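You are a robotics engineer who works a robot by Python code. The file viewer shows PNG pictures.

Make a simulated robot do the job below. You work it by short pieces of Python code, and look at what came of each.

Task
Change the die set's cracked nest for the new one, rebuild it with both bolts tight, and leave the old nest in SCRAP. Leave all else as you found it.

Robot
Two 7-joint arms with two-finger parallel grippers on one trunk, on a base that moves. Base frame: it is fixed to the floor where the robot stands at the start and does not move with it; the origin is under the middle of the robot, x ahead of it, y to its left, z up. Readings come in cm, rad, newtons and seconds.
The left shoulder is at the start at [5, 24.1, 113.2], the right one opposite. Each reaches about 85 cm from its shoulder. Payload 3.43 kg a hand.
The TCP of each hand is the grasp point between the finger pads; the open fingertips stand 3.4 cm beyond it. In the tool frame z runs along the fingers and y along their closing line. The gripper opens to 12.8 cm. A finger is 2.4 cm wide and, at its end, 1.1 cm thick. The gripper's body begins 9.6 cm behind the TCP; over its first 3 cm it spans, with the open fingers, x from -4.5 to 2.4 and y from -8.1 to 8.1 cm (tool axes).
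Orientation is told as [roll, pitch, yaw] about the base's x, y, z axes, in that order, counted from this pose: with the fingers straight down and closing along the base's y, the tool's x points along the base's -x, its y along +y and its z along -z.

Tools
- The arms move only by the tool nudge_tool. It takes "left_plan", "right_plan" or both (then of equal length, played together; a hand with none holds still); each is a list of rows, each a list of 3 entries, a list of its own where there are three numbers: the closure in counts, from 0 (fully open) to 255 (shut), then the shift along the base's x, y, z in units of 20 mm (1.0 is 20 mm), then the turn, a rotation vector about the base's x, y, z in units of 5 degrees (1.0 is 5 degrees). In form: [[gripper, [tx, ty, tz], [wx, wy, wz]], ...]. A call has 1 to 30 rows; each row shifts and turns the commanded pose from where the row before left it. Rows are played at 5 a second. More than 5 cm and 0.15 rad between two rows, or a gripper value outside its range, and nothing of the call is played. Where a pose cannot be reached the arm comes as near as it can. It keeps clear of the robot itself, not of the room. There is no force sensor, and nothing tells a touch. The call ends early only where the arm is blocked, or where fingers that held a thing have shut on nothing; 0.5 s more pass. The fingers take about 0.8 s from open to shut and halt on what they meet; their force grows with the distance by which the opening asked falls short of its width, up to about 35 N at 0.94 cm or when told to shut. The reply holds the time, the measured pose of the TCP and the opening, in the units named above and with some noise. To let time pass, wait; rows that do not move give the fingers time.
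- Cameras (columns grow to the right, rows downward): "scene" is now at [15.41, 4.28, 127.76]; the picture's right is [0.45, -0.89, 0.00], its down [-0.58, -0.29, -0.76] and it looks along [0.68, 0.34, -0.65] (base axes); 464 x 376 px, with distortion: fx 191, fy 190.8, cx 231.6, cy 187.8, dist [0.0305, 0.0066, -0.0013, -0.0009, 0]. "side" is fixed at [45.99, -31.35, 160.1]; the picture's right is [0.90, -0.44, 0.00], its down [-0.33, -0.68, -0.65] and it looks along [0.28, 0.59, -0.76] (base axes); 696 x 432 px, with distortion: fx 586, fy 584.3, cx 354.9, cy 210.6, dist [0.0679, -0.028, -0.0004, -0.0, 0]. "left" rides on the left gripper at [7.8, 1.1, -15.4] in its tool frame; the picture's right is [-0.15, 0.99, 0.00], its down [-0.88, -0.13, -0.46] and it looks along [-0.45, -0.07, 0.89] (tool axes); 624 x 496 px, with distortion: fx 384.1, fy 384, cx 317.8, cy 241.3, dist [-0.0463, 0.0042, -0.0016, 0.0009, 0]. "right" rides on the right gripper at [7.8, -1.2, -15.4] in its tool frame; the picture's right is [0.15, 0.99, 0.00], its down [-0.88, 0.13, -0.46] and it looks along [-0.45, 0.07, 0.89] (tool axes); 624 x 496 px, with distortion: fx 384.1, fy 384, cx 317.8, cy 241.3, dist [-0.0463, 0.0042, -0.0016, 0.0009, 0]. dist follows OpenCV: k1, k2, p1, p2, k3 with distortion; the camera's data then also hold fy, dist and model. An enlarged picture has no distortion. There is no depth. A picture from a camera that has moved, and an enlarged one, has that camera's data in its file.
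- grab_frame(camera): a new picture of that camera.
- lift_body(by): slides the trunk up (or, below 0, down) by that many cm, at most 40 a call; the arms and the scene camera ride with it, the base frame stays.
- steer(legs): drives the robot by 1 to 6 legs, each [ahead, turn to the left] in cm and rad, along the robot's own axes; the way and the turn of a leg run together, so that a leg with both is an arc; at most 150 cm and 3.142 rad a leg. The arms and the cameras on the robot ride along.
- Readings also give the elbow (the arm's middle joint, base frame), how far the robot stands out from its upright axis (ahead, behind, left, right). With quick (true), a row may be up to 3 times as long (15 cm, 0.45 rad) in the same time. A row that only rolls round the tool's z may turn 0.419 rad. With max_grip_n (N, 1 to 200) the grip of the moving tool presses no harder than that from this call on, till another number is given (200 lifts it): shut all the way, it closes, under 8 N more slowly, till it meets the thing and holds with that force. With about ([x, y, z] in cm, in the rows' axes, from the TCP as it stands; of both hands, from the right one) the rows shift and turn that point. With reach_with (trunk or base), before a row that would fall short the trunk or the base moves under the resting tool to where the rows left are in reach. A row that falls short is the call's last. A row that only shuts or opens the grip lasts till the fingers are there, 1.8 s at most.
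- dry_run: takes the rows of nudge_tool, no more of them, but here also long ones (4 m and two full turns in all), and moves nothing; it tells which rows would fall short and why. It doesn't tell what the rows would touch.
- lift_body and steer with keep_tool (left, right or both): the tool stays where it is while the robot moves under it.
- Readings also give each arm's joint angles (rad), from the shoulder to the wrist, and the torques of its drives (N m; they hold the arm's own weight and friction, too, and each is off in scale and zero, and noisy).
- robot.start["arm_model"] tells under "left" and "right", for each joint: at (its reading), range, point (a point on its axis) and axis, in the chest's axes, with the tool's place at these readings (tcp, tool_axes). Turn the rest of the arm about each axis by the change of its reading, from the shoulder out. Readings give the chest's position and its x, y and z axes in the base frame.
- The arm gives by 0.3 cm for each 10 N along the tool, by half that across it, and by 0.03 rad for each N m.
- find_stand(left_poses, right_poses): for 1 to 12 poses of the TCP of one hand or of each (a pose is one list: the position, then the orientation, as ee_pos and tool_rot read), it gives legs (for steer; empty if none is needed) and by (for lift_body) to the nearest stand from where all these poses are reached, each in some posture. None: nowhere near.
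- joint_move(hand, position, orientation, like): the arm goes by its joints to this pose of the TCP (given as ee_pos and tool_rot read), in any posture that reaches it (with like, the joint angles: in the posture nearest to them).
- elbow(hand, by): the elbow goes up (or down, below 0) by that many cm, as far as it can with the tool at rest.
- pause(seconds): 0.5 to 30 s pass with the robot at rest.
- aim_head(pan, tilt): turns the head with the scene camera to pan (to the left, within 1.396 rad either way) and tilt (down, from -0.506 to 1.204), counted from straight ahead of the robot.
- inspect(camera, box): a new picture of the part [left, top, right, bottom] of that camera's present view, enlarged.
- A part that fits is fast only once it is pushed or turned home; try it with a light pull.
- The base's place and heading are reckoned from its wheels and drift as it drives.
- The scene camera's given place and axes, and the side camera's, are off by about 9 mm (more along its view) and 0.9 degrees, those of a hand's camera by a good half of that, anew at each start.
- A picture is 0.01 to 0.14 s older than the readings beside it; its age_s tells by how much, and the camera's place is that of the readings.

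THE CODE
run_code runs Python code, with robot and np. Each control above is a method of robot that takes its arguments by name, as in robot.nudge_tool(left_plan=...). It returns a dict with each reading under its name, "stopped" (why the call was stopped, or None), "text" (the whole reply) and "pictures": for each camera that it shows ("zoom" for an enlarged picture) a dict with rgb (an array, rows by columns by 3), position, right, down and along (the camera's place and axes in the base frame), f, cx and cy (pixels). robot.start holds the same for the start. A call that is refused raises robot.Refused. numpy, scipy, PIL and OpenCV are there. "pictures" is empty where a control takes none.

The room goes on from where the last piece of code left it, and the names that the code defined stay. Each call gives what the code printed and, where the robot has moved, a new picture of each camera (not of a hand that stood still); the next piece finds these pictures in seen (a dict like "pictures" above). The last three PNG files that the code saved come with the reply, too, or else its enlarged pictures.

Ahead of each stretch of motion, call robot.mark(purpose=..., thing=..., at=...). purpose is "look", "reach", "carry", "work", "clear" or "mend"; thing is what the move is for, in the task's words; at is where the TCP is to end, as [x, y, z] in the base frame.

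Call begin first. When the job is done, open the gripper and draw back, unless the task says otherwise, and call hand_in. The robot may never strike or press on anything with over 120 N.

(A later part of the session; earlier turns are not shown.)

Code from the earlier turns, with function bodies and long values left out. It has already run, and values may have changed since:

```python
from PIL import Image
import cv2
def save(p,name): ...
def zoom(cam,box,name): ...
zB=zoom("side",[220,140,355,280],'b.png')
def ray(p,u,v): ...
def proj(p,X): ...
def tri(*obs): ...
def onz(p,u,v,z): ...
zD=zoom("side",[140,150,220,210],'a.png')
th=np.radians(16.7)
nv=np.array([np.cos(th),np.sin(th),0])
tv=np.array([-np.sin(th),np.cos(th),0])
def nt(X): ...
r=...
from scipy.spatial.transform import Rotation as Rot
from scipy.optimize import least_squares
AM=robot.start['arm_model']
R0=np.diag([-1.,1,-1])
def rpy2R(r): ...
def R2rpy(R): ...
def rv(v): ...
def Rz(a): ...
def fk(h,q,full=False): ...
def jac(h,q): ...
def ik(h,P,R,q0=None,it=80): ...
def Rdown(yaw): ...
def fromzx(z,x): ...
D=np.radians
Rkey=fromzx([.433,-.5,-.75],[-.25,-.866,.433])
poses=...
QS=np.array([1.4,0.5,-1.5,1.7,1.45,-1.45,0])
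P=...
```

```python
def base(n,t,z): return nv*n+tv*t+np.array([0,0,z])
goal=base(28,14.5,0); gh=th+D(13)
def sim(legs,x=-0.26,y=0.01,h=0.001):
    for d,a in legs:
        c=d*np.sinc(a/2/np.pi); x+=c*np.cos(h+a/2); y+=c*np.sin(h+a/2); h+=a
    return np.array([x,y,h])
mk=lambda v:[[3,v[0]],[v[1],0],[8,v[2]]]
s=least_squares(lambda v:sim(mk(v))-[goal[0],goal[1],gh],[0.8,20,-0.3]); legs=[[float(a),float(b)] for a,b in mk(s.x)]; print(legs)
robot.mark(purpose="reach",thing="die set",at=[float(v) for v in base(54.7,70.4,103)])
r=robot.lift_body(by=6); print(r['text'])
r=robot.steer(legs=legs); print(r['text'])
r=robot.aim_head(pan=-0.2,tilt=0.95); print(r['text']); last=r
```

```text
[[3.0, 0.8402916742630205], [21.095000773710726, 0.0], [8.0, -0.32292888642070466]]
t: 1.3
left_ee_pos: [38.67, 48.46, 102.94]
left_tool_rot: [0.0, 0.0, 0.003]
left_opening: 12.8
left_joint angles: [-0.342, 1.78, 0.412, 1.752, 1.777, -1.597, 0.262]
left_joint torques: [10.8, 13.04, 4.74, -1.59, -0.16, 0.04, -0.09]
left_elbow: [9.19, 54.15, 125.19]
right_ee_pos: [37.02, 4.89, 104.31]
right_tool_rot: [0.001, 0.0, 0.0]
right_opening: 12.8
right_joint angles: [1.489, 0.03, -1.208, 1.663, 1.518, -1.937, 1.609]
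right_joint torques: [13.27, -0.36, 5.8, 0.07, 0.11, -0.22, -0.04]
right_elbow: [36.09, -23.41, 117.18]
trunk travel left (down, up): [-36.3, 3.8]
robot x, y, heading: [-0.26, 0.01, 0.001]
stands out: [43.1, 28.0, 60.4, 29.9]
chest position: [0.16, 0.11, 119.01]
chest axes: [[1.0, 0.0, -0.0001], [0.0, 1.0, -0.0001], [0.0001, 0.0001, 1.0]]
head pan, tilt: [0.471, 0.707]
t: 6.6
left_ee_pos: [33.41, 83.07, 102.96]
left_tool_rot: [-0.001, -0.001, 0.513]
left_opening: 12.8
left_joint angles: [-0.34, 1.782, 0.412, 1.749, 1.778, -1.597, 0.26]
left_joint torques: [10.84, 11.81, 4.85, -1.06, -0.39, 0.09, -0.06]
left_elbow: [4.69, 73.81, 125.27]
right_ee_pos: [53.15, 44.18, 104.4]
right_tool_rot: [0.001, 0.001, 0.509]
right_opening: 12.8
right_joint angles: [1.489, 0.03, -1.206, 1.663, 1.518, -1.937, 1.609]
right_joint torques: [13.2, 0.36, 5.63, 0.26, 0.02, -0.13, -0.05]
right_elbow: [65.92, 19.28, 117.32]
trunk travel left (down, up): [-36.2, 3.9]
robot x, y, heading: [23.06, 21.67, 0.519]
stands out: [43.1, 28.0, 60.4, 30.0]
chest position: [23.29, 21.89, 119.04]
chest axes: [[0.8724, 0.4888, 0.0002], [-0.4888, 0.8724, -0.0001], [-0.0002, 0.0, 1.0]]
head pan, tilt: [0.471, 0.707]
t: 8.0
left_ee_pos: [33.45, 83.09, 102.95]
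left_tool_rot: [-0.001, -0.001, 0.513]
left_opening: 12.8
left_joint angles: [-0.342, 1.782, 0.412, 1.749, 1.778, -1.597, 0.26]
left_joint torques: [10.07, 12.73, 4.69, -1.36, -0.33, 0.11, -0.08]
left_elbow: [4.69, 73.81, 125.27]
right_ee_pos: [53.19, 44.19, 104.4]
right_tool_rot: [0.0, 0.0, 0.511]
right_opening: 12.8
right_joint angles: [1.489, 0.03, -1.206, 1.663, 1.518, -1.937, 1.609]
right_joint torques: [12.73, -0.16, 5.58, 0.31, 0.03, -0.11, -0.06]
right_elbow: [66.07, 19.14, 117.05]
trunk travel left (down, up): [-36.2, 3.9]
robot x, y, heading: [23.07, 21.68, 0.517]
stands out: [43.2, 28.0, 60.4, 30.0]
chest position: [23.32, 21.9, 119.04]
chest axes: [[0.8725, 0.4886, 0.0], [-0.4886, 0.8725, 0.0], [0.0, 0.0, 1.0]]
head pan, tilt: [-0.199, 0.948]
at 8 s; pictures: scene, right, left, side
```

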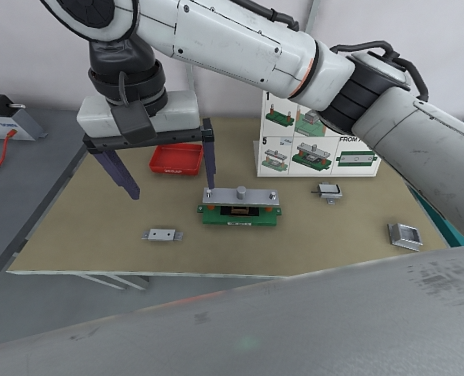

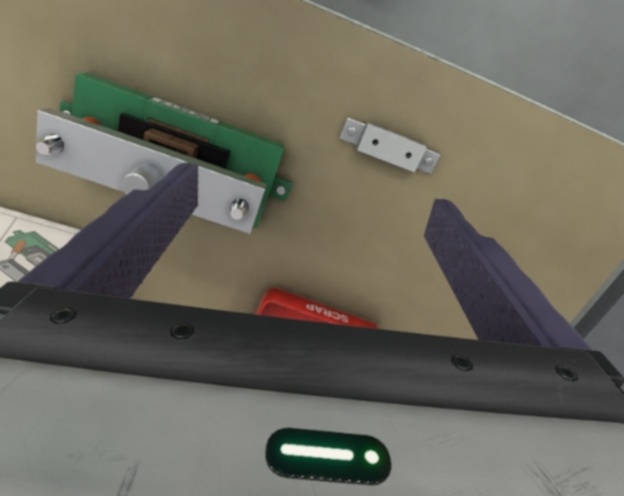

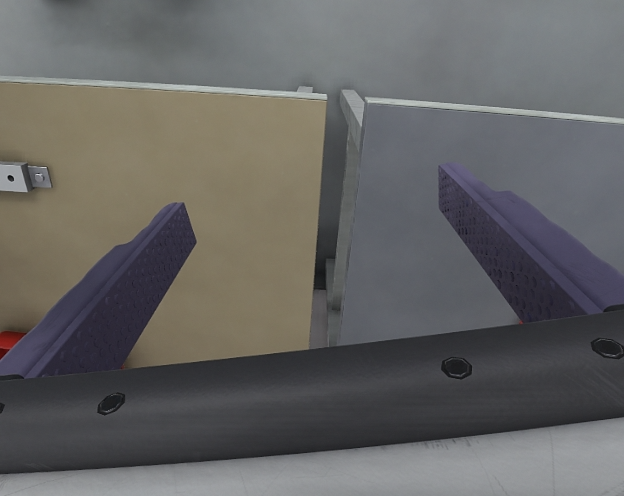

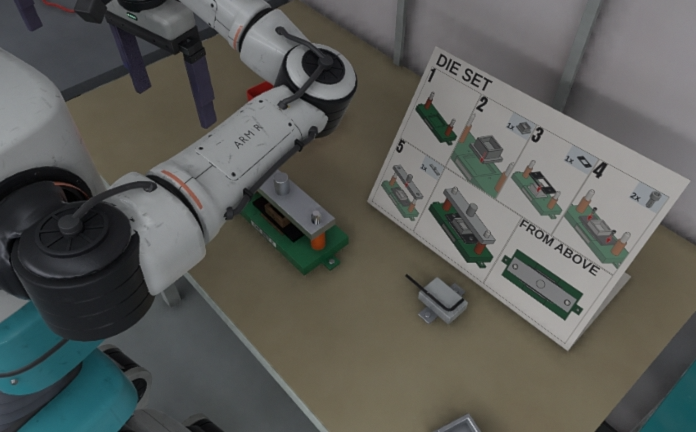

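```python
import time
CAL={c:np.zeros(7) for c in ('left','right','scene','side')}
def W(X): X=np.asarray(X,float); return X@Rz(th).T      # bench (n,t,z) -> base
def B(X): X=np.asarray(X,float); return X@Rz(th)        # base -> bench
def campose(p,cal=None):
    c=(CAL if cal is None else cal)[p['cam']]
    Rn=p['Rn']; return p['Pn']+Rn@c[:3], Rn@rv(c[3:6]), 1+c[6]
def tag(p,cam):
    p=dict(p);p['cam']=cam
    M=np.stack([p['right'],p['down'],p['along']],1);U,_,Vt=np.linalg.svd(M)
    p['Rn']=Rz(-th)@U@Vt;p['Pn']=B(p['position']);p['stop']=STOP
    return p
STOP=0
def pj(p,X,cal=None):
    P,R,k=campose(p,cal);c=(np.atleast_2d(X)-P)@R;x=c[:,0]/c[:,2]*k;y=c[:,1]/c[:,2]*k
    if 'dist' in p:
        k1,k2,p1,p2,k3=p['dist'];r2=x*x+y*y;g=1+k1*r2+k2*r2*r2
        x,y=x*g+2*p1*x*y+p2*(r2+2*x*x),y*g+p1*(r2+2*y*y)+2*p2*x*y
    return np.stack([p['f']*x+p['cx'],p.get('fy',p['f'])*y+p['cy']],1)
def ry(p,u,v,cal=None):
    P,R,k=campose(p,cal)
    if 'dist' in p:
        K=np.array([[p['f'],0,p['cx']],[0,p['fy'],p['cy']],[0,0,1.]]);x,y=cv2.undistortPoints(np.array([[[u,v]]],float),K,np.array(p['dist'],float))[0,0]
    else: x=(u-p['cx'])/p['f'];y=(v-p['cy'])/p['f']
    d=R@np.array([x/k,y/k,1]);return P,d/np.linalg.norm(d)
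def oz(p,u,v,z):
    o,d=ry(p,u,v);return o+d*(z-o[2])/d[2]
def tr(*obs):
    A=np.zeros((3,3));b=np.zeros(3);R=[]
    for p,u,v in obs:
        o,d=ry(p,u,v);M=np.eye(3)-np.outer(d,d);A+=M;b+=M@o;R.append((o,d))
    X=np.linalg.solve(A,b);return X,[round(float(np.linalg.norm(np.cross(X-o,d))),3) for o,d in R]
def frame(cam): return tag(robot.grab_frame(camera=cam)['pictures'][cam],cam)
def look(cam,X,rad=1.0,f=None):
    f=f or frame(cam);H,Wd=f['rgb'].shape[:2];P,R,k=campose(f);dep=(np.array(X)-P)@R[:,2]
    if dep<1: return None
    u,v=pj(f,X)[0]
    if not(0<u<Wd and 0<v<H): return None
    hh=min(H/2,max(H/12,rad*f['f']/dep));hw=hh*Wd/H
    u=np.clip(u,hw,Wd-hw);v=np.clip(v,hh,H-hh)
    return tag(robot.inspect(camera=cam,box=[int(round(u-hw)),int(round(v-hh)),int(round(u+hw)),int(round(v+hh))])['pictures']['zoom'],cam)
def rect(p,X,rad=1.0,N=200):
    g=(np.arange(N)-(N-1)/2)*2*rad/N; T,Nn=np.meshgrid(-g,-g)   # up=+n, left=+t
    pts=np.stack([X[0]+Nn.ravel(),X[1]+T.ravel(),np.full(N*N,X[2])],1);uv=pj(p,pts).astype(np.float32)
    return cv2.remap(np.asarray(p['rgb']).astype(np.uint8),uv[:,0].reshape(N,N),uv[:,1].reshape(N,N),cv2.INTER_CUBIC)
def gam(im,g=0.6): return np.clip((np.asarray(im)/255.)**g*255,0,255).astype(np.uint8)
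def put(im,name): Image.fromarray(np.asarray(im).astype(np.uint8)).save(name)
for i in range(4):
    time.sleep(0.2); print(frame('right')['Pn'])
a=look('right',[70.8,13.5,86],11); put(a['rgb'],'a.png')
b=look('right',[61.7,35.3,81],2); put(b['rgb'],'b.png')
c=look('scene',[70.8,13.5,86],11); put(c['rgb'],'c.png')
```

```text
[ 56.305  24.222 119.68 ]
[ 56.305  24.222 119.68 ]
[ 56.305  24.222 119.68 ]
[ 56.305  24.222 119.68 ]
at 8 s; pictures: a.png, b.png, c.png
```

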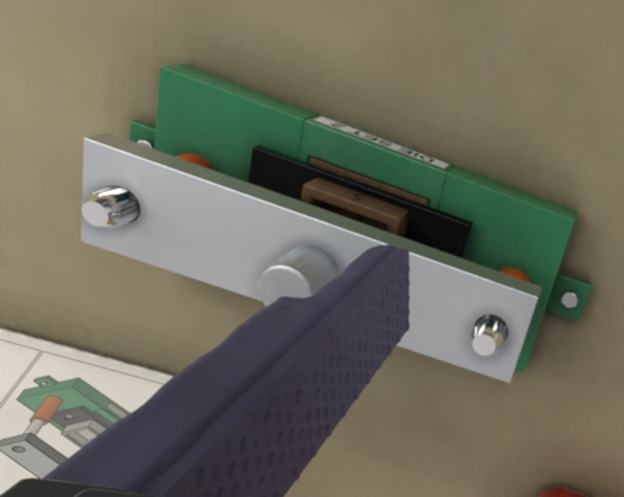

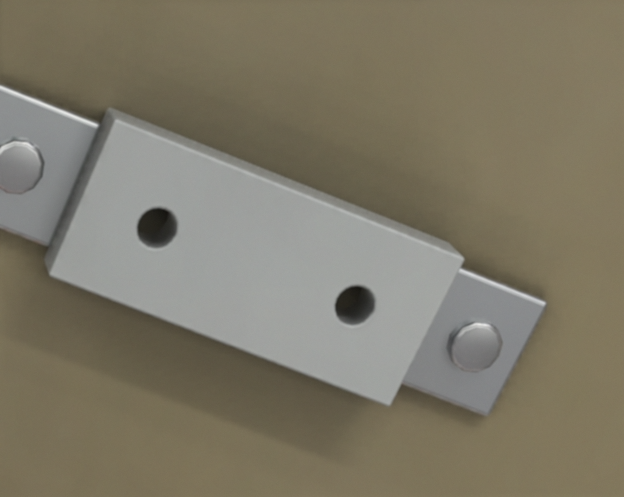

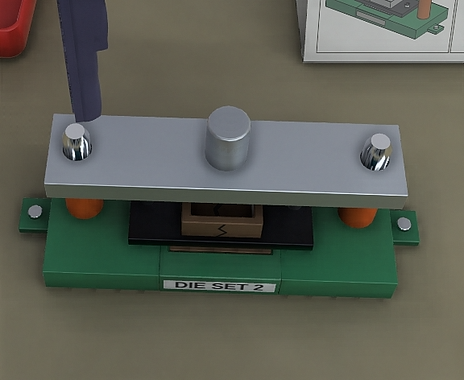

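```python
OBS=[]
def ob(p,**kw):
    for k,(u,v) in kw.items(): OBS.append((p,k,u,v))
ob(a,pR=(95,213.5),pL=(484,343.5),rDL=(570,300),tFR=(85,139),tBR=(81,240),tFL=(537.5,296),tBL=(511,381),bFR=(161,67),bFL=(576,217))
ob(b,hR=(157,228),hL=(355,305),rHL=(477,349))
ob(c,pL=(75,131.5),pR=(380,141.5),tFL=(45,183.5),tFR=(408,195.5),tBL=(54,114),tBR=(400,125),bFL=(43,272),bFR=(398.5,284),rDL=(35,211),rDR=(404.5,223.5),sh=(229,123))
d=look('scene',[61.7,35.3,81],2); put(d['rgb'],'a.png')
e=look('scene',[77,-15,82],2); put(e['rgb'],'b.png')
f=look('scene',[64,-31,82],2); put(f['rgb'],'c.png')
```

```text
at 8 s; pictures: a.png, b.png, c.png
```

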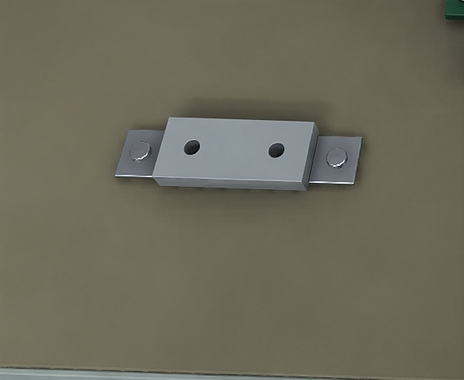

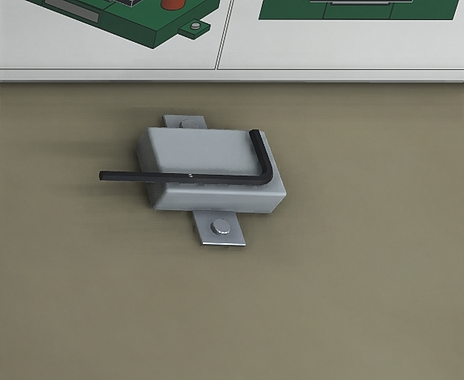

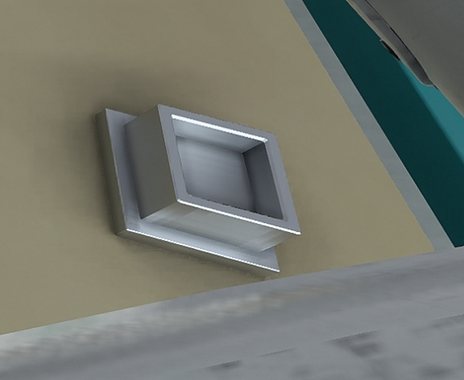

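```python
g=look('side',[70.8,10,86],7); put(g['rgb'],'a.png')
h_=look('side',[77,-15,82],2); put(h_['rgb'],'b.png')
i_=look('left',[61.7,38,81],2); put(i_['rgb'],'c.png')
```

```text
at 8 s; pictures: a.png, b.png, c.png
```

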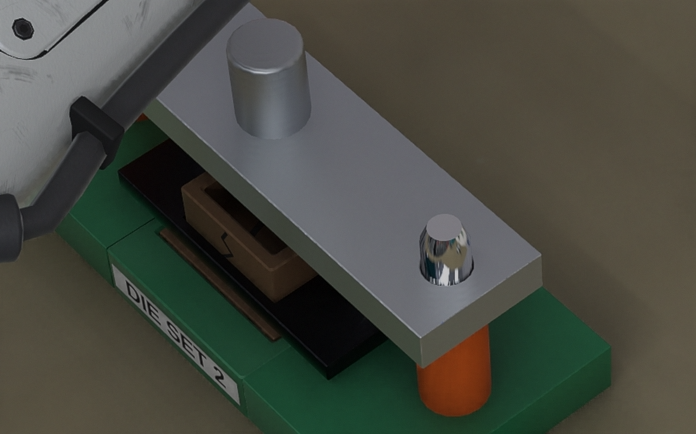

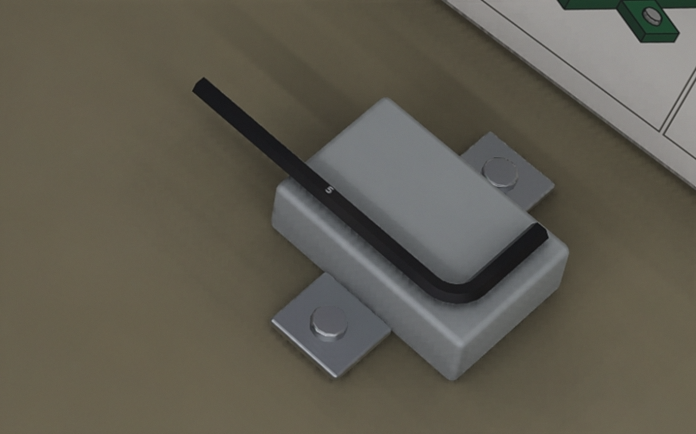

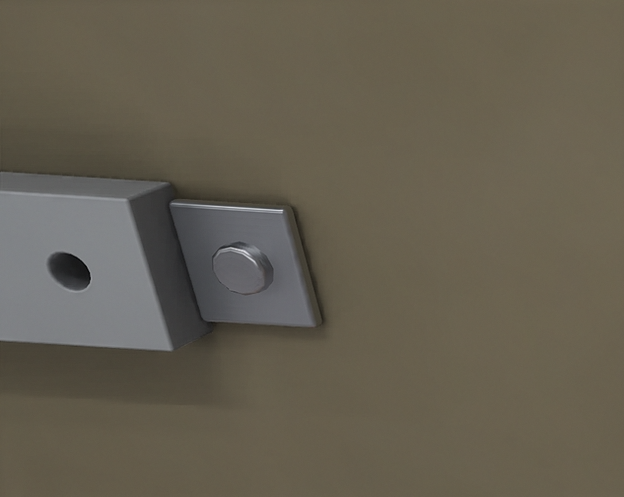

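```python
ob(d,hL=(191.5,147),hR=(276.5,150),rHL=(139,150),rHR=(337,157),cHFL=(152,177),cHBL=(168,117.5),cHBR=(313.5,122),cHFR=(302,181.5))
ob(b,cHFR=(115,120),cHBR=(49,274),cHFL=(464,259),cHBL=(389.5,405))
ob(e,rKF=(221.5,225),k5=(190.5,175.5))
ob(g,pR=(443.5,227),sh=(265,44.5),tFR=(420,339),tBR=(541.5,255),bBR=(612,348))
ob(h_,rKF=(328,321.5),k5=(329.5,190),rKB=(501,172))
ob(i_,hL=(69,271.5),rHL=(238,270),cHFL=(128,199),cHBL=(173,351))
zBt=tag(zB,'side');zDt=tag(zD,'side')
ob(zBt,pL=(232,48),tFL=(183,76),tBL=(252.5,36),bFL=(160,169),bFR=(398,397),rDR=(483.5,374))
ob(zDt,hL=(271.5,152),hR=(353,234),rHL=(224,113),rHR=(415.5,307),cHFL=(194,150),cHBL=(292,96),cHBR=(435,238),cHFR=(336,295))
LM={}
LEVEL=[('pL','pR'),('tFL','tFR','tBL','tBR'),('bFL','bFR','bBL','bBR'),('hL','hR','cHFL','cHFR','cHBL','cHBR'),('rHL','rHR','rKF','rKB'),('rDL','rDR'),('sL','sR'),('cFL','cFR','cBL','cBR')]
STOPD={}
def ba(show=True):
    names=sorted({k for p,k,u,v in OBS if len({(q['cam'],q['stop'] if q['cam'] in('left','right') else 0) for q,kk,_,_ in OBS if kk==k})>1})
    O=[o for o in OBS if o[1] in names]
    for k in names:
        if k not in LM: LM[k]=tr(*[(p,u,v) for p,kk,u,v in O if kk==k])[0]
    cams=['left','right','scene','side'];st=sorted({(p['cam'],p['stop']) for p,_,_,_ in O if p['cam']!='side'})
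    x0=np.r_[np.concatenate([CAL[c] for c in cams]),np.concatenate([LM[k] for k in names]),np.zeros(6*len(st))]
    G={}
    for p,k,u,v in O: G.setdefault(id(p),[p,[],[]]); G[id(p)][1].append(names.index(k)); G[id(p)][2].append((u,v))
    def un(x): return {c:x[7*i:7*i+7] for i,c in enumerate(cams)},x[28:28+3*len(names)].reshape(-1,3),x[28+3*len(names):].reshape(-1,6)
    def res(x,det=False):
        cal,X,S=un(x);r=[];dd=[]
        for p,idx,uv in G.values():
            Xi=X[idx]
            if p['cam']!='side':
                s=S[st.index((p['cam'],p['stop']))];c0=p['Pn']+p['Rn'][:,2]*(17.3 if p['cam']!='scene' else 0);Xi=Xi-s[:3]-np.cross(s[3:],Xi-c0)
            e=pj(p,Xi,cal)-np.array(uv);r.append(e.ravel()/1.2)
            if det: dd+= [(p['cam'],p['stop'],names[i],np.round(ee,1)) for i,ee in zip(idx,e) if np.abs(ee).max()>3]
        for c in cams:
            sp,sr=(0.35,0.006) if c in('left','right') else ((0.7,0.01) if c=='scene' else (1.5,0.02))
            r.append(cal[c]/np.array([sp,sp,sp*1.4,sr,sr,sr,0.003]))
        r.append((S/np.array([.03,.03,.03,.001,.001,.001])).ravel())
        for L in LEVEL:
            ii=[names.index(k) for k in L if k in names]
            if len(ii)>1: r.append((X[ii,2]-X[ii,2].mean())/0.015)
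        return dd if det else np.concatenate(r)
    s=least_squares(res,x0,loss='soft_l1',f_scale=2,x_scale='jac',max_nfev=40)
    cal,X,S=un(s.x);sd=np.sqrt(np.diag(np.linalg.inv(s.jac.T@s.jac)));sc,sX,_=un(sd)
    for c in cams: CAL[c]=cal[c].copy()
    for i,k in enumerate(names): LM[k]=X[i].copy()
    for i,k in enumerate(st): STOPD[k]=S[i].copy()
    print('cost',round(s.cost,1),'n',len(s.fun)-len(x0),'outliers',res(s.x,True))
    for c in cams: print(c,CAL[c][:3],CAL[c][3:]*1000,'sd',sc[c][:3])
    if show:
        for i,k in enumerate(names):
            if show is True or k in show: print(k,X[i],sX[i])
ba()
```

```text
cost 20.8 n 78 outliers []
left [-0.393  0.102 -0.078] [-0.655 -3.78   0.878  0.081] sd [0.413 0.299 0.441]
right [ 0.166  0.362 -1.733] [-5.704 -0.371  2.004 -1.101] sd [0.302 0.311 0.538]
scene [ 0.011  0.617 -0.669] [ -3.982   3.775 -18.731  -0.284] sd [0.39  0.393 0.589]
side [ 0.026 -0.301  1.985] [-0.751  0.381 -6.168  0.192] sd [0.762 0.587 1.233]
bFL [66.289 24.419 81.554] [0.397 0.332 0.655]
bFR [66.452  2.964 81.554] [0.414 0.499 0.655]
cHBL [63.81  38.669 80.537] [0.386 0.317 0.66 ]
cHBR [63.824 31.811 80.54 ] [0.383 0.309 0.66 ]
cHFL [60.914 38.656 80.53 ] [0.373 0.317 0.659]
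cHFR [60.943 31.796 80.539] [0.371 0.308 0.66 ]
hL [62.361 37.203 80.547] [0.379 0.316 0.66 ]
hR [62.376 33.282 80.542] [0.377 0.308 0.66 ]
k5 [ 77.685 -13.541  81.855] [0.526 0.698 0.656]
pL [71.183 22.278 89.613] [0.414 0.337 0.592]
pR [71.251  5.103 89.613] [0.428 0.471 0.592]
rDL [71.191 25.663 80.322] [0.431 0.334 0.675]
rDR [71.272  1.801 80.323] [0.451 0.519 0.675]
rHL [62.363 39.878 79.962] [0.381 0.318 0.665]
rHR [62.39  30.627 79.965] [0.378 0.311 0.666]
rKF [ 75.81  -15.51   79.962] [0.518 0.722 0.665]
sh [71.252 13.703 90.869] [0.423 0.396 0.592]
tBL [73.561 23.969 87.808] [0.434 0.335 0.604]
tBR [73.671  3.437 87.809] [0.45  0.493 0.604]
tFL [68.778 23.902 87.809] [0.399 0.329 0.604]
tFR [68.859  3.451 87.804] [0.416 0.487 0.604]
at 8 s; pictures: none, as the robot has not moved
```

```python
def zz(cam,box): return tag(robot.inspect(camera=cam,box=box)['pictures']['zoom'],cam)
FT={('left',-1):zz('left',[110,190,214,273]),('left',1):zz('left',[420,150,524,233]),('right',-1):zz('right',[115,150,219,233]),('right',1):zz('right',[410,188,514,271])}
put(np.hstack([gam(FT['left',-1]['rgb']),gam(FT['left',1]['rgb'])]),'a.png')
put(np.hstack([gam(FT['right',-1]['rgb']),gam(FT['right',1]['rgb'])]),'b.png')
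def tool(r,h): return B(r[h+'_ee_pos']),Rz(-th)@rpy2R(r[h+'_tool_rot'])
for h in('left','right'):
    P,R=tool(last,h);p=FT[h,1];print(R.T@(p['Pn']-P));print(R.T@p['Rn'])
```

```text
[  7.877   1.113 -15.459]
[[-0.148 -0.881 -0.449]
 [ 0.989 -0.132 -0.067]
 [-0.    -0.454  0.891]]
[  7.778  -1.154 -15.28 ]
[[ 0.147 -0.88  -0.451]
 [ 0.989  0.131  0.067]
 [ 0.    -0.456  0.89 ]]
at 8 s; pictures: a.png, b.png
```

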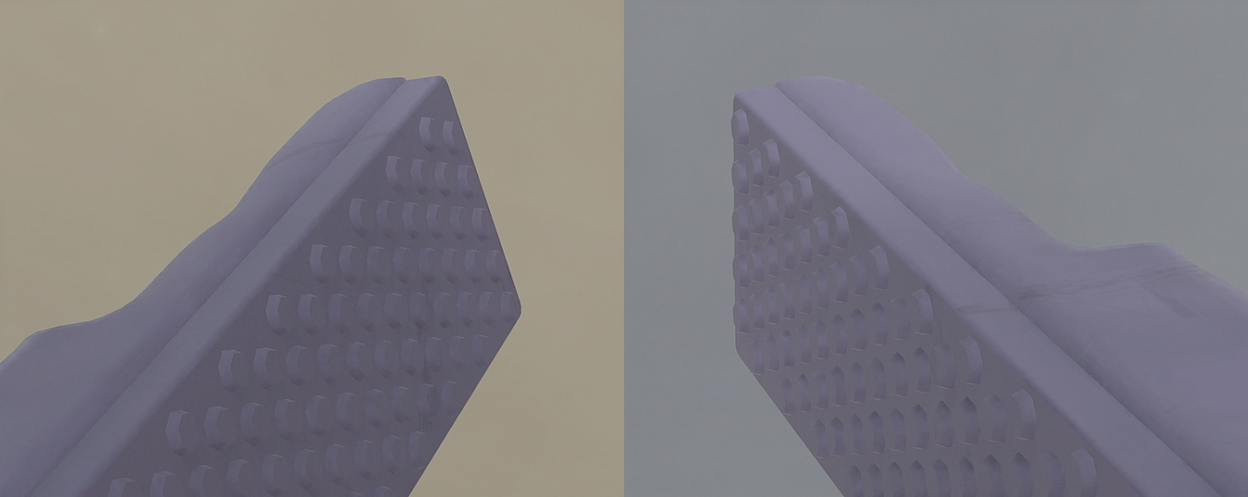

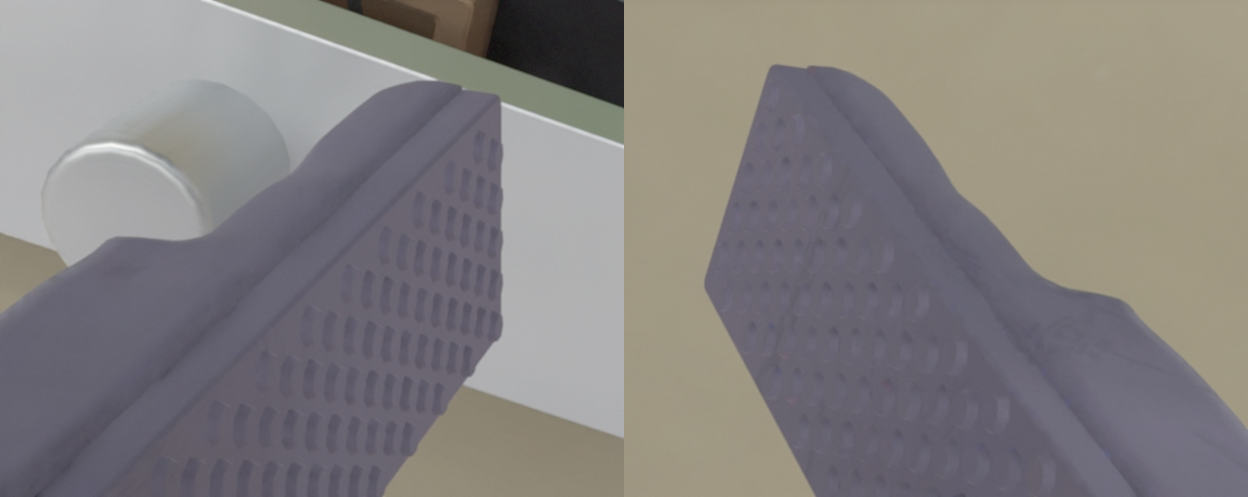

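```python
SC={}
for k,(cam,u,v) in {('left',-1):('left',111,403),('left',1):('left',456,367),('left',2):('left',572,348),('right',-2):('right',62,316),('right',-1):('right',182,331),('right',1):('right',462,362),('right',2):('right',566,372)}.items():
    SC[k]=zz(cam,[u-52,v-41,u+52,v+42])
put(np.hstack([gam(SC['left',-1]['rgb'])[150:350,212:412],gam(SC['left',1]['rgb'])[150:350,212:412],gam(SC['left',2]['rgb'])[150:350,424:624]]),'a.png')
put(np.hstack([gam(SC['right',k]['rgb'])[150:350,212:412] for k in(-2,-1,1,2)]),'b.png')
```

```text
at 8 s; pictures: a.png, b.png
```

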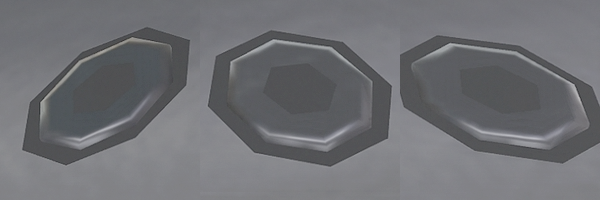

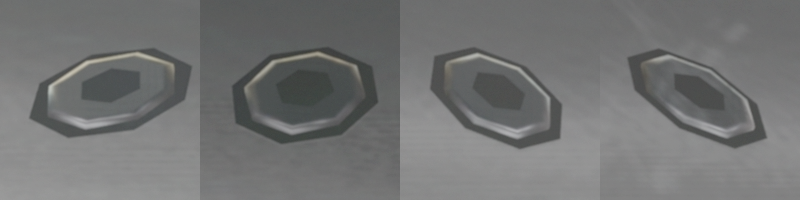

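```python
def mount(h):
    s=1 if h=='left' else -1
    a=s*np.arctan2(0.147,0.989);t=np.arcsin(0.4555)
    r=np.array([-np.sin(a),np.cos(a),0]);rad=np.array([np.cos(a),np.sin(a),0]);al=-rad*np.sin(t)+np.array([0,0,np.cos(t)])
    return np.array([7.8,s*1.15,-15.4]),np.stack([r,np.cross(al,r),al],1)
MT={h:mount(h) for h in('left','right')}
def intool(p):
    q=dict(p);q['Pn'],q['Rn']=MT[p['cam']];return q
TOBS=[]
for (h,s),pts in {('left',-1):[(444,76),(522,312)],('left',1):[(110,94),(112,350)],('right',-1):[(501,95),(499,338)],('right',1):[(147,64),(80,285)]}.items():
    TOBS.append((intool(FT[h,s]),('tip',1,s,12.8),pts[0]));TOBS.append((intool(FT[h,s]),('tip',-1,s,12.8),pts[1]))
for (h,k),(u,v) in {('left',-1):(104+212,90),('left',1):(100+212,88),('left',2):(100+424,88),('right',-2):(111+212,85),('right',-1):(105+212,87),('right',1):(100+212,91),('right',2):(99+212,92)}.items():
    TOBS.append((intool(SC[h,k]),('scr',k),(u,v+150)))
GP0=np.array([1.15,0.04,3.4,2.4,-10.5,2.6,4.6]);GPS=np.array([.1,.03,.03,.2,1,1,1]);GP=GP0.copy()
def tpt(k,g):
    if k[0]=='tip': return np.array([k[1]*g[0],k[2]*(k[3]/2+g[1]),g[2]])
    return np.array([g[3],np.sign(k[1])*g[4+abs(k[1])],g[4]])
def tres(cal,g): return np.concatenate([(pj(p,tpt(k,g),cal)[0]-uv)/(2.0 if k[0]=='tip' else 2.0) for p,k,uv in TOBS]+[(g-GP0)/GPS])
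def f_(x):
    cal={'left':x[:7],'right':x[7:14]};sg=np.array([.4,.4,.6,.006,.006,.006,.003])
    return np.r_[tres(cal,x[14:]),x[:7]/sg,x[7:14]/sg]
s=least_squares(f_,np.r_[np.zeros(14),GP0],x_scale='jac');sd=np.sqrt(np.diag(np.linalg.inv(s.jac.T@s.jac)))
print(s.cost,s.fun);print(s.x[:7],s.x[7:14],s.x[14:],sep='\n');print(sd)
```

```text
8.122120845090715 [-0.063 -0.025  0.21  -0.016 -0.219 -0.74   0.076  0.674 -0.53   0.699  0.374 -1.632  0.132  0.275 -0.24   0.876 -0.105 -0.133  0.384  0.128 -0.274
  0.051  0.077  0.123  0.025  0.339 -0.523 -0.254  0.566 -0.315  0.156 -0.094  0.072 -0.122  0.043  0.278  0.644  0.858  0.857  1.268  0.471 -0.222
  0.639  0.018  0.556  1.241 -1.311 -0.915 -0.866  0.157 -0.04 ]
[ 0.343  0.343  0.761  0.003 -0.001  0.004  0.   ]
[ 0.222  0.496 -0.787 -0.005 -0.005  0.001 -0.   ]
[  1.166   0.037   3.402   2.376 -10.457   2.878   5.244]
[0.038 0.077 0.102 0.004 0.002 0.001 0.002 0.027 0.082 0.112 0.004 0.001 0.001 0.003 0.009 0.029 0.03  0.094 0.111 0.05  0.089]
at 8 s; pictures: none, as the robot has not moved
```

```python
STSD={}
def ba(show=True):
    global GP
    names=sorted({k for p,k,u,v in OBS if len({(q['cam'],q['stop'] if q['cam'] in('left','right') else 0) for q,kk,_,_ in OBS if kk==k})>1})
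    O=[o for o in OBS if o[1] in names]
    for k in names:
        if k not in LM: LM[k]=tr(*[(p,u,v) for p,kk,u,v in O if kk==k])[0]
    cams=['left','right','scene','side'];st=sorted({(p['cam'],p['stop']) for p,_,_,_ in O if p['cam']!='side'})
    x0=np.r_[np.concatenate([CAL[c] for c in cams]),GP,np.concatenate([LM[k] for k in names]),np.concatenate([STOPD.get(k,np.zeros(6)) for k in st])]
    G={}
    for p,k,u,v in O: G.setdefault(id(p),[p,[],[]]); G[id(p)][1].append(names.index(k)); G[id(p)][2].append((u,v))
    ss=np.array([STSD.get(k[1],1.0) for k in st])[:,None]*np.array([.04,.04,.04,.001,.001,.001])
    def un(x): return {c:x[7*i:7*i+7] for i,c in enumerate(cams)},x[28:35],x[35:35+3*len(names)].reshape(-1,3),x[35+3*len(names):].reshape(-1,6)
    def res(x,det=False):
        cal,g,X,S=un(x);r=[tres(cal,g)];dd=[]
        for p,idx,uv in G.values():
            Xi=X[idx]
            if p['cam']!='side':
                s=S[st.index((p['cam'],p['stop']))];c0=p['Pn']+p['Rn'][:,2]*(17.3 if p['cam']!='scene' else 0);Xi=Xi-s[:3]-np.cross(s[3:],Xi-c0)
            e=pj(p,Xi,cal)-np.array(uv);r.append(e.ravel()/1.2)
            if det: dd+= [(p['cam'],p['stop'],names[i],np.round(ee,1)) for i,ee in zip(idx,e) if np.abs(ee).max()>3]
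        for c in cams:
            sp,sr=(0.4,0.006) if c in('left','right') else ((0.7,0.01) if c=='scene' else (1.5,0.02))
            r.append(cal[c]/np.array([sp,sp,sp*1.8,sr,sr,sr,0.004]))
        r.append((S/ss).ravel())
        for L in LEVEL:
            ii=[names.index(k) for k in L if k in names]
            if len(ii)>1: r.append((X[ii,2]-X[ii,2].mean())/0.015)
        return dd if det else np.concatenate(r)
    s=least_squares(res,x0,loss='soft_l1',f_scale=2,x_scale='jac',max_nfev=15)
    cal,GP,X,S=un(s.x);sd=np.sqrt(np.diag(np.linalg.inv(s.jac.T@s.jac)));sc,_,sX,_=un(sd)
    for c in cams: CAL[c]=cal[c].copy()
    for i,k in enumerate(names): LM[k]=X[i].copy()
    for i,k in enumerate(st): STOPD[k]=S[i].copy()
    print('cost',round(s.cost,1),'n',len(s.fun)-len(x0),'outliers',res(s.x,True),'GP',GP[:3])
    for c in cams: print(c,CAL[c][:3],CAL[c][3:]*1000,'sd',sc[c][:3])
    if show:
        for i,k in enumerate(names):
            if show is True or k in show: print(k,X[i],sX[i])
ba()
```

```text
cost 662.6 n 108 outliers [('left', 0, 'cHFL', array([-3.2,  0.9]))] GP [1.303 0.345 3.777]
left [ 0.005  0.099 -0.176] [-1.542 -3.409  0.189 -2.249] sd [0.217 0.168 0.448]
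right [ 0.159  0.349 -1.634] [-5.924 -0.484  1.706 -0.464] sd [0.043 0.167 0.48 ]
scene [ 0.009  0.616 -0.663] [ -3.97    3.751 -18.678  -0.208] sd [0.264 0.34  0.536]
side [ 0.025 -0.303  1.995] [-0.741  0.381 -6.135  0.282] sd [0.615 0.494 0.927]
bFL [66.293 24.426 81.551] [0.242 0.112 0.507]
bFR [66.463  2.989 81.549] [0.238 0.22  0.507]
cHBL [63.825 38.685 80.522] [0.234 0.135 0.503]
cHBR [63.832 31.815 80.533] [0.233 0.106 0.503]
cHFL [60.925 38.668 80.515] [0.231 0.134 0.503]
cHFR [60.954 31.8   80.532] [0.229 0.104 0.503]
hL [62.374 37.219 80.531] [0.232 0.129 0.504]
hR [62.386 33.284 80.536] [0.231 0.11  0.503]
k5 [ 77.687 -13.536  81.854] [0.287 0.359 0.507]
pL [71.184 22.288 89.608] [0.244 0.107 0.481]
pR [71.258  5.124 89.605] [0.24  0.204 0.48 ]
rDL [71.192 25.672 80.322] [0.266 0.114 0.521]
rDR [71.275  1.805 80.322] [0.26  0.238 0.521]
rHL [62.378 39.896 79.945] [0.233 0.139 0.503]
rHR [62.395 30.632 79.957] [0.231 0.11  0.504]
rKF [ 75.813 -15.504  79.955] [0.28  0.375 0.504]
sh [71.254 13.706 90.869] [0.25  0.158 0.488]
tBL [73.56  23.977 87.804] [0.256 0.107 0.484]
tBR [73.676  3.456 87.803] [0.251 0.217 0.484]
tFL [68.78  23.911 87.805] [0.236 0.103 0.484]
tFR [68.867  3.472 87.798] [0.234 0.215 0.484]
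at 8 s; pictures: none, as the robot has not moved
```

```python
CAL['left']=s.x[:7].copy();CAL['right']=s.x[7:14].copy();GP=s.x[14:].copy();LM.clear()
_ls=least_squares
def least_squares(f,x0,**k):
    if k.get('loss'):
        x0=_ls(f,x0,x_scale='jac',max_nfev=8,method='trf').x
    return _ls(f,x0,**k)
t0=time.time();ba();print(time.time()-t0)
```

```text
cost 21.6 n 108 outliers [] GP [1.165 0.04  3.401]
left [0.334 0.342 0.752] [ 2.706 -0.845  3.646  0.35 ] sd [0.037 0.076 0.109]
right [ 0.225  0.496 -0.78 ] [-5.637 -5.248  0.826 -1.176] sd [0.028 0.081 0.121]
scene [-0.072  0.632 -0.086] [ -5.389   7.325 -19.257   0.033] sd [0.249 0.309 0.281]
side [ 0.742 -0.048  1.156] [-4.648  3.188 -5.344  0.094] sd [0.586 0.442 0.656]
bFL [67.028 24.467 80.033] [0.119 0.081 0.177]
bFR [67.188  2.575 80.033] [0.111 0.134 0.177]
cHBL [64.511 38.975 78.982] [0.104 0.056 0.146]
cHBR [64.523 32.001 78.985] [0.102 0.055 0.146]
cHFL [61.559 38.963 78.978] [0.101 0.056 0.145]
cHFR [61.586 31.99  78.984] [0.099 0.054 0.146]
hL [63.032 37.486 78.993] [0.102 0.056 0.146]
hR [63.048 33.5   78.988] [0.101 0.055 0.146]
k5 [ 78.656 -14.308  80.334] [0.155 0.221 0.177]
pL [72.022 22.311 88.255] [0.115 0.072 0.164]
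pR [72.097  4.784 88.257] [0.109 0.123 0.163]
rDL [72.034 25.73  78.754] [0.142 0.082 0.206]
rDR [72.111  1.38  78.754] [0.137 0.153 0.205]
rHL [63.038 40.204 78.394] [0.104 0.056 0.146]
rHR [63.056 30.794 78.397] [0.103 0.069 0.148]
rKF [ 76.735 -16.323  78.395] [0.151 0.231 0.148]
sh [72.108 13.568 89.535] [0.13  0.111 0.193]
tBL [74.447 24.021 86.414] [0.122 0.074 0.16 ]
tBR [74.568  3.068 86.416] [0.114 0.132 0.16 ]
tFL [69.568 23.963 86.415] [0.108 0.07  0.16 ]
tFR [69.649  3.094 86.412] [0.104 0.129 0.16 ]
0.7588498592376709
at 8 s; pictures: none, as the robot has not moved
```

```python
CMD={h:list(tool(last,h))+[12.8] for h in('left','right')}
def cnt(w): return float(np.clip(255*(1-w/12.8),0,255))
def logR(R): return Rot.from_matrix(R).as_rotvec()
def lerp(a,b,s): return [a[0]+(b[0]-a[0])*s, rv(logR(b[1]@a[1].T)*s)@a[1], a[2]+(b[2]-a[2])*s]
def dense(start,wps,blend=3.0):
    K=[start]
    for w in wps:
        w=list(w)+[None]*(3-len(w))
        K.append([np.array(w[0],float) if w[0] is not None else K[-1][0],w[1] if w[1] is not None else K[-1][1],w[2] if w[2] is not None else K[-1][2]])
    L=[max(np.linalg.norm(b[0]-a[0]),10*np.linalg.norm(logR(b[1]@a[1].T)),1e-6) for a,b in zip(K,K[1:])]
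    out=[K[0]];cur=K[0]
    for i in range(1,len(K)):
        if i<len(K)-1 and blend>0:
            r=min(blend,L[i-1]/2,L[i]/2);A=lerp(K[i],K[i-1],r/L[i-1]);C=lerp(K[i],K[i+1],r/L[i])
            out+=[lerp(cur,A,s) for s in np.linspace(0,1,12)[1:]]
            out+=[lerp(lerp(A,K[i],s),lerp(K[i],C,s),s) for s in np.linspace(0,1,10)[1:]];cur=C
        else:
            out+=[lerp(cur,K[i],s) for s in np.linspace(0,1,12)[1:]];cur=K[i]
    return out
def cost(d,v,w): return np.r_[0,np.cumsum([max(np.linalg.norm(b[0]-a[0])/v,np.linalg.norm(logR(b[1]@a[1].T))/w,1e-7) for a,b in zip(d,d[1:])])]
def prof(n):
    k=min(3,n//2);wt=np.ones(n)
    for i in range(k): wt[i]=wt[n-1-i]=(i+1)/(k+1)
    return np.cumsum(wt)/wt.sum()
def plan(left=None,right=None,v=3.5,w=0.13,blend=3.0,n=None,start=None):
    start=start or CMD
    Ds={h:dense(start[h],wp,blend) for h,wp in(('left',left),('right',right)) if wp}
    Cs={h:cost(d,v,w) for h,d in Ds.items()};T=max(c[-1] for c in Cs.values())
    if n is None:
        n=1
        while np.diff(np.r_[0,prof(n)]).max()*T>1.0001: n+=1
    out={}
    for h,d in Ds.items():
        c=Cs[h];ps=[]
        for s in prof(n)*c[-1]:
            i=min(max(np.searchsorted(c,s),1),len(c)-1);ps.append(lerp(d[i-1],d[i],min(1,(s-c[i-1])/(c[i]-c[i-1]))))
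        out[h]=ps
    return out
def rows(pl,start=None):
    start=start or CMD;kw={}
    for h,ps in pl.items():
        pv=start[h];R_=[]
        for p in ps:
            R_.append([cnt(p[2]),[float(x) for x in W(p[0]-pv[0])/2],[float(x) for x in W(logR(p[1]@pv[1].T))/D(5)]]);pv=p
        kw[h+'_plan']=R_
    return kw
def dry(pl):
    n=len(next(iter(pl.values())));idx=np.unique(np.linspace(0,n-1,min(n,30)).round().astype(int))
    print('dry',n,robot.dry_run(**rows({h:[ps[i] for i in idx] for h,ps in pl.items()}))['text'])
LOG=[];RD=[last]
def report(r,hs):
    for h in hs:
        P,R=tool(r,h);print(h,'t',r['t'],'P',P,'dP',P-CMD[h][0],'dR mrad',np.round(logR(R@CMD[h][1].T)*1000,1),'open',r[h+'_opening'],'\n   q',r[h+'_joint angles'],'tau',r[h+'_joint torques'])
def run(pl,quiet=False,**kw):
    global last,STOP,RD
    n=len(next(iter(pl.values())))
    for i in range(0,n,30):
        sub={h:ps[i:i+30] for h,ps in pl.items()}
        r=robot.nudge_tool(**rows(sub),**kw);last=r;STOP+=1;RD=[r]
        for h in sub: CMD[h]=list(sub[h][-1])
        LOG.append(({h:list(CMD[h]) for h in CMD},{k:v for k,v in r.items() if k!='pictures'}))
        if r['stopped']:
            print('STOPPED',r['stopped'],r['text']);report(r,pl);raise RuntimeError('stopped')
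    if not quiet: report(r,pl)
    return r
def go(left=None,right=None,quiet=False,grip=None,**k): return run(plan(left,right,**k),quiet,**({'max_grip_n':grip} if grip else {}))
SH=LM['sh'].copy()
pl=plan(left=[([SH[0]-1,SH[1]+3,100],Rdown(0),5.0)],right=[([71,-13,98],lerp([0,Rdown(0),0],[0,Rkey,0],0.7)[1],3.0)])
dry(pl)
dry(plan(left=[([SH[0]-1,SH[1]+3,100],Rdown(0),5.0),([SH[0],SH[1],90.4],)],right=[([71,-13,98],lerp([0,Rdown(0),0],[0,Rkey,0],0.7)[1],3.0)]))
```

```text
dry 19 left hand would fall short: row 13, 14, 15, 16, 17, 18, 19 (row 13: joint 1, 2 at its end (1 is at the shoulder); short by 3.1 cm and 0.017 rad; no clear posture reaches the last pose from here; it does with the tool turned by [-0.454, 0.244, 0.0] rad about the base axes; with reach_with the robot looks for a place from which the rows are in reach)
dry 22 left hand would fall short: row 13, 14, 15, 16, 17, 18, 19, 20, 21, 22 (row 13: joint 1, 2 at its end (1 is at the shoulder); short by 2.5 cm and 0.017 rad; no clear posture reaches the last pose from here; it does with the base 60.0 cm ahead and 0.0 to the left; with reach_with the robot looks for a place from which the rows are in reach)
at 8 s; pictures: scene, side
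```

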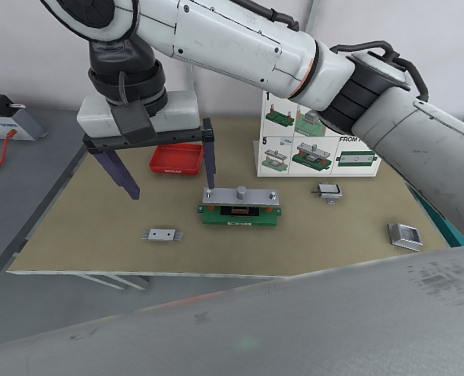

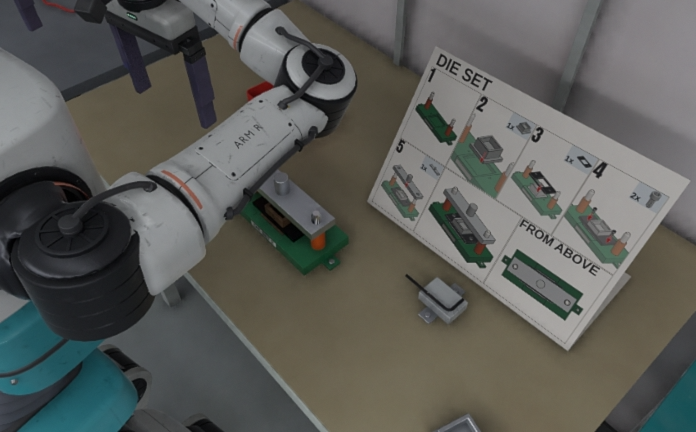

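```python
def mark(p,t,X): robot.mark(purpose=p,thing=t,at=[round(float(v),2) for v in W(X)])
def chest(r): return B(r['chest position']),Rz(-th)@np.array(r['chest axes']).T
def ikb(h,P,R,q0=None):
    c,Rc=chest(last);return ik(h,Rc.T@(np.array(P)-c),Rc.T@R,QS if q0 is None else q0)
PL=np.array([SH[0]-1,SH[1]+5,100.]);q,e=ikb('left',PL,Rdown(0));print(q,e,ikb('left',[SH[0],SH[1],90.4],Rdown(0)))
mark('reach','hex key',[72,-18,95])
go(right=[([72,-18,95],lerp([0,Rdown(0),0],[0,Rkey,0],0.7)[1],3.0)],v=4.5)
mark('reach','top plate of the die set',[SH[0],SH[1],90.4])
r=robot.joint_move(hand='left',position=[float(v) for v in W(PL)],orientation=[0,0,float(th)],like=[float(v) for v in q]);print(r['text']);last=r;STOP+=1;RD=[r]
CMD['left']=[PL,Rdown(0),12.8]
```

```text
[ 1.76   0.067 -1.651  1.485  1.764 -1.521  1.187] 4.171056453809599e-14 (array([ 1.504, -0.101, -1.655,  1.306,  1.527, -1.479,  1.192]), np.float64(2.7324774948855408e-14))
right t 11.6 P [ 71.988 -18.089  94.81 ] dP [-0.012 -0.089 -0.19 ] dR mrad [-6.   2.5 -0.7] open 2.93 
   q [1.82, 1.297, -1.991, 2.327, 1.114, -1.765, 0.26] tau [7.1, -2.05, 4.65, 0.15, -0.4, -0.53, -0.02]
t: 16.0
left_ee_pos: [62.73, 38.35, 99.98]
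left_tool_rot: [0.0, -0.004, 0.29]
left_opening: 12.8
left_joint angles: [1.749, 0.07, -1.635, 1.489, 1.751, -1.534, 1.189]
left_joint torques: [17.85, 1.69, 4.81, -1.07, -0.42, 0.16, 0.01]
left_elbow: [42.44, 60.68, 124.28]
right_ee_pos: [74.15, 3.38, 94.82]
right_tool_rot: [-0.478, 0.245, 1.208]
right_opening: 2.93
right_joint angles: [1.829, 1.295, -2.0, 2.325, 1.115, -1.763, 0.262]
right_joint torques: [7.51, -1.17, 4.67, 0.24, -0.42, -0.47, -0.07]
right_elbow: [62.51, -17.42, 120.83]
trunk travel left (down, up): [-36.2, 3.9]
robot x, y, heading: [23.07, 21.68, 0.517]
stands out: [47.1, 28.0, 30.0, 60.0]
chest position: [23.29, 21.86, 119.01]
chest axes: [[0.8725, 0.4886, 0.0], [-0.4886, 0.8725, 0.0], [0.0, 0.0, 1.0]]
head pan, tilt: [-0.199, 0.948]
at 16 s; pictures: scene, right, left, side
```

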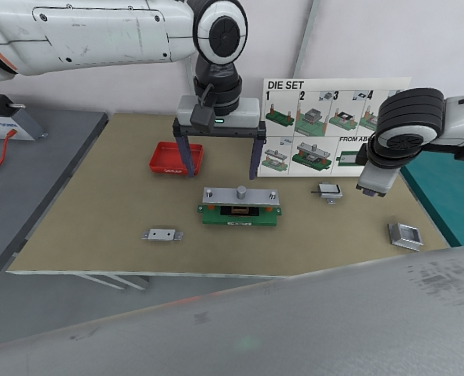

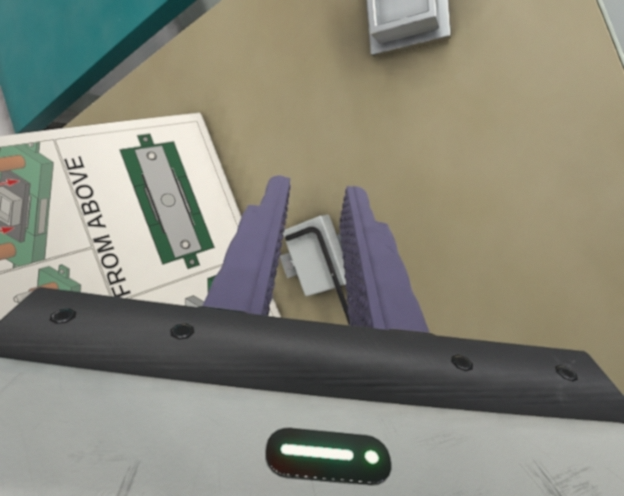

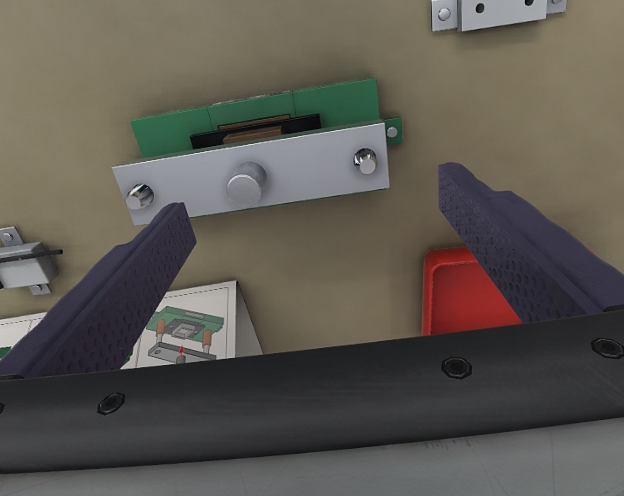

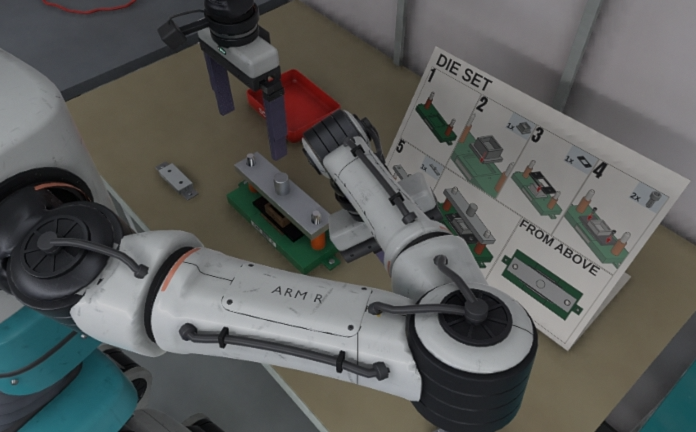

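```python
def avg(h):
    T=[tool(r,h) for r in RD];return np.mean([t[0] for t in T],0),Rot.from_matrix([t[1] for t in T]).mean().as_matrix()
def tau(h): return np.mean([r[h+'_joint torques'] for r in RD],0)
def meas(n=3,show=()):
    global last
    for i in range(n):
        last=robot.pause(seconds=0.5);RD.append(last)
    STSD[STOP]=max(0.5,1/np.sqrt(len(RD)))
    for h in show:
        P,R=avg(h);print(h,'avg',P,'dP',P-CMD[h][0],'dR',np.round(logR(R@CMD[h][1].T)*1000,1),'open',np.round(np.mean([r[h+'_opening'] for r in RD]),3),'tau',tau(h))
_tag=tag
def tag(p,cam):
    p=_tag(p,cam)
    if cam in MT:
        P,R=avg(cam);p['Pn']=P+R@MT[cam][0];p['Rn']=R@MT[cam][1]
    p['tools']={h:avg(h) for h in MT}
    return p
meas(3,('left','right'))
for h in MT: print(np.array([np.r_[r[h+'_ee_pos'],r[h+'_tool_rot'],r[h+'_joint torques']] for r in RD]))
def two(ps,name,g=1.0): put(np.hstack([gam(p['rgb'],g) for p in ps]),name)
a1=look('left',[71,7,85],4);a2=look('left',[71,21,85],4);two([a1,a2],'a.png')
a3=look('left',[63,34,79],3);a4=look('left',[78.6,-14,80],3);two([a3,a4],'b.png')
a5=look('right',[80,-16,80],3.5);a6=look('right',[66,-31,80],4.5);two([a5,a6],'c.png')
```

```text
left avg [71.111 18.702 99.98 ] dP [ 0.003  0.133 -0.02 ] dR [-1.  -4.  -1.5] open 12.8 tau [17.845  1.34   4.83  -1.235 -0.315  0.115 -0.035]
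right avg [ 71.994 -18.07   94.812] dP [-0.006 -0.07  -0.188] dR [-6.   2.5 -0.7] open 2.93 tau [ 7.4   -1.472  4.645  0.155 -0.402 -0.505 -0.065]
[[62.73  38.35  99.98   0.    -0.004  0.29  17.85   1.69   4.81  -1.07  -0.42   0.16   0.01 ]
 [62.74  38.34  99.98   0.    -0.004  0.29  17.55   1.41   4.78  -1.25  -0.28   0.11  -0.08 ]
 [62.74  38.35  99.98  -0.002 -0.004  0.29  17.91   1.29   4.84  -1.15  -0.26   0.1   -0.03 ]
 [62.74  38.35  99.98  -0.002 -0.004  0.29  18.07   0.97   4.89  -1.47  -0.3    0.09  -0.04 ]]
[[74.15   3.38  94.82  -0.478  0.245  1.208  7.51  -1.17   4.67   0.24  -0.42  -0.47  -0.07 ]
 [74.15   3.38  94.81  -0.478  0.245  1.208  7.25  -1.31   4.61   0.13  -0.4   -0.52  -0.06 ]
 [74.15   3.38  94.81  -0.478  0.245  1.208  7.4   -1.63   4.65   0.11  -0.39  -0.52  -0.07 ]
 [74.15   3.38  94.81  -0.478  0.245  1.208  7.44  -1.78   4.65   0.14  -0.4   -0.51  -0.06 ]]
at 18 s; pictures: scene, side, a.png, b.png, c.png
```

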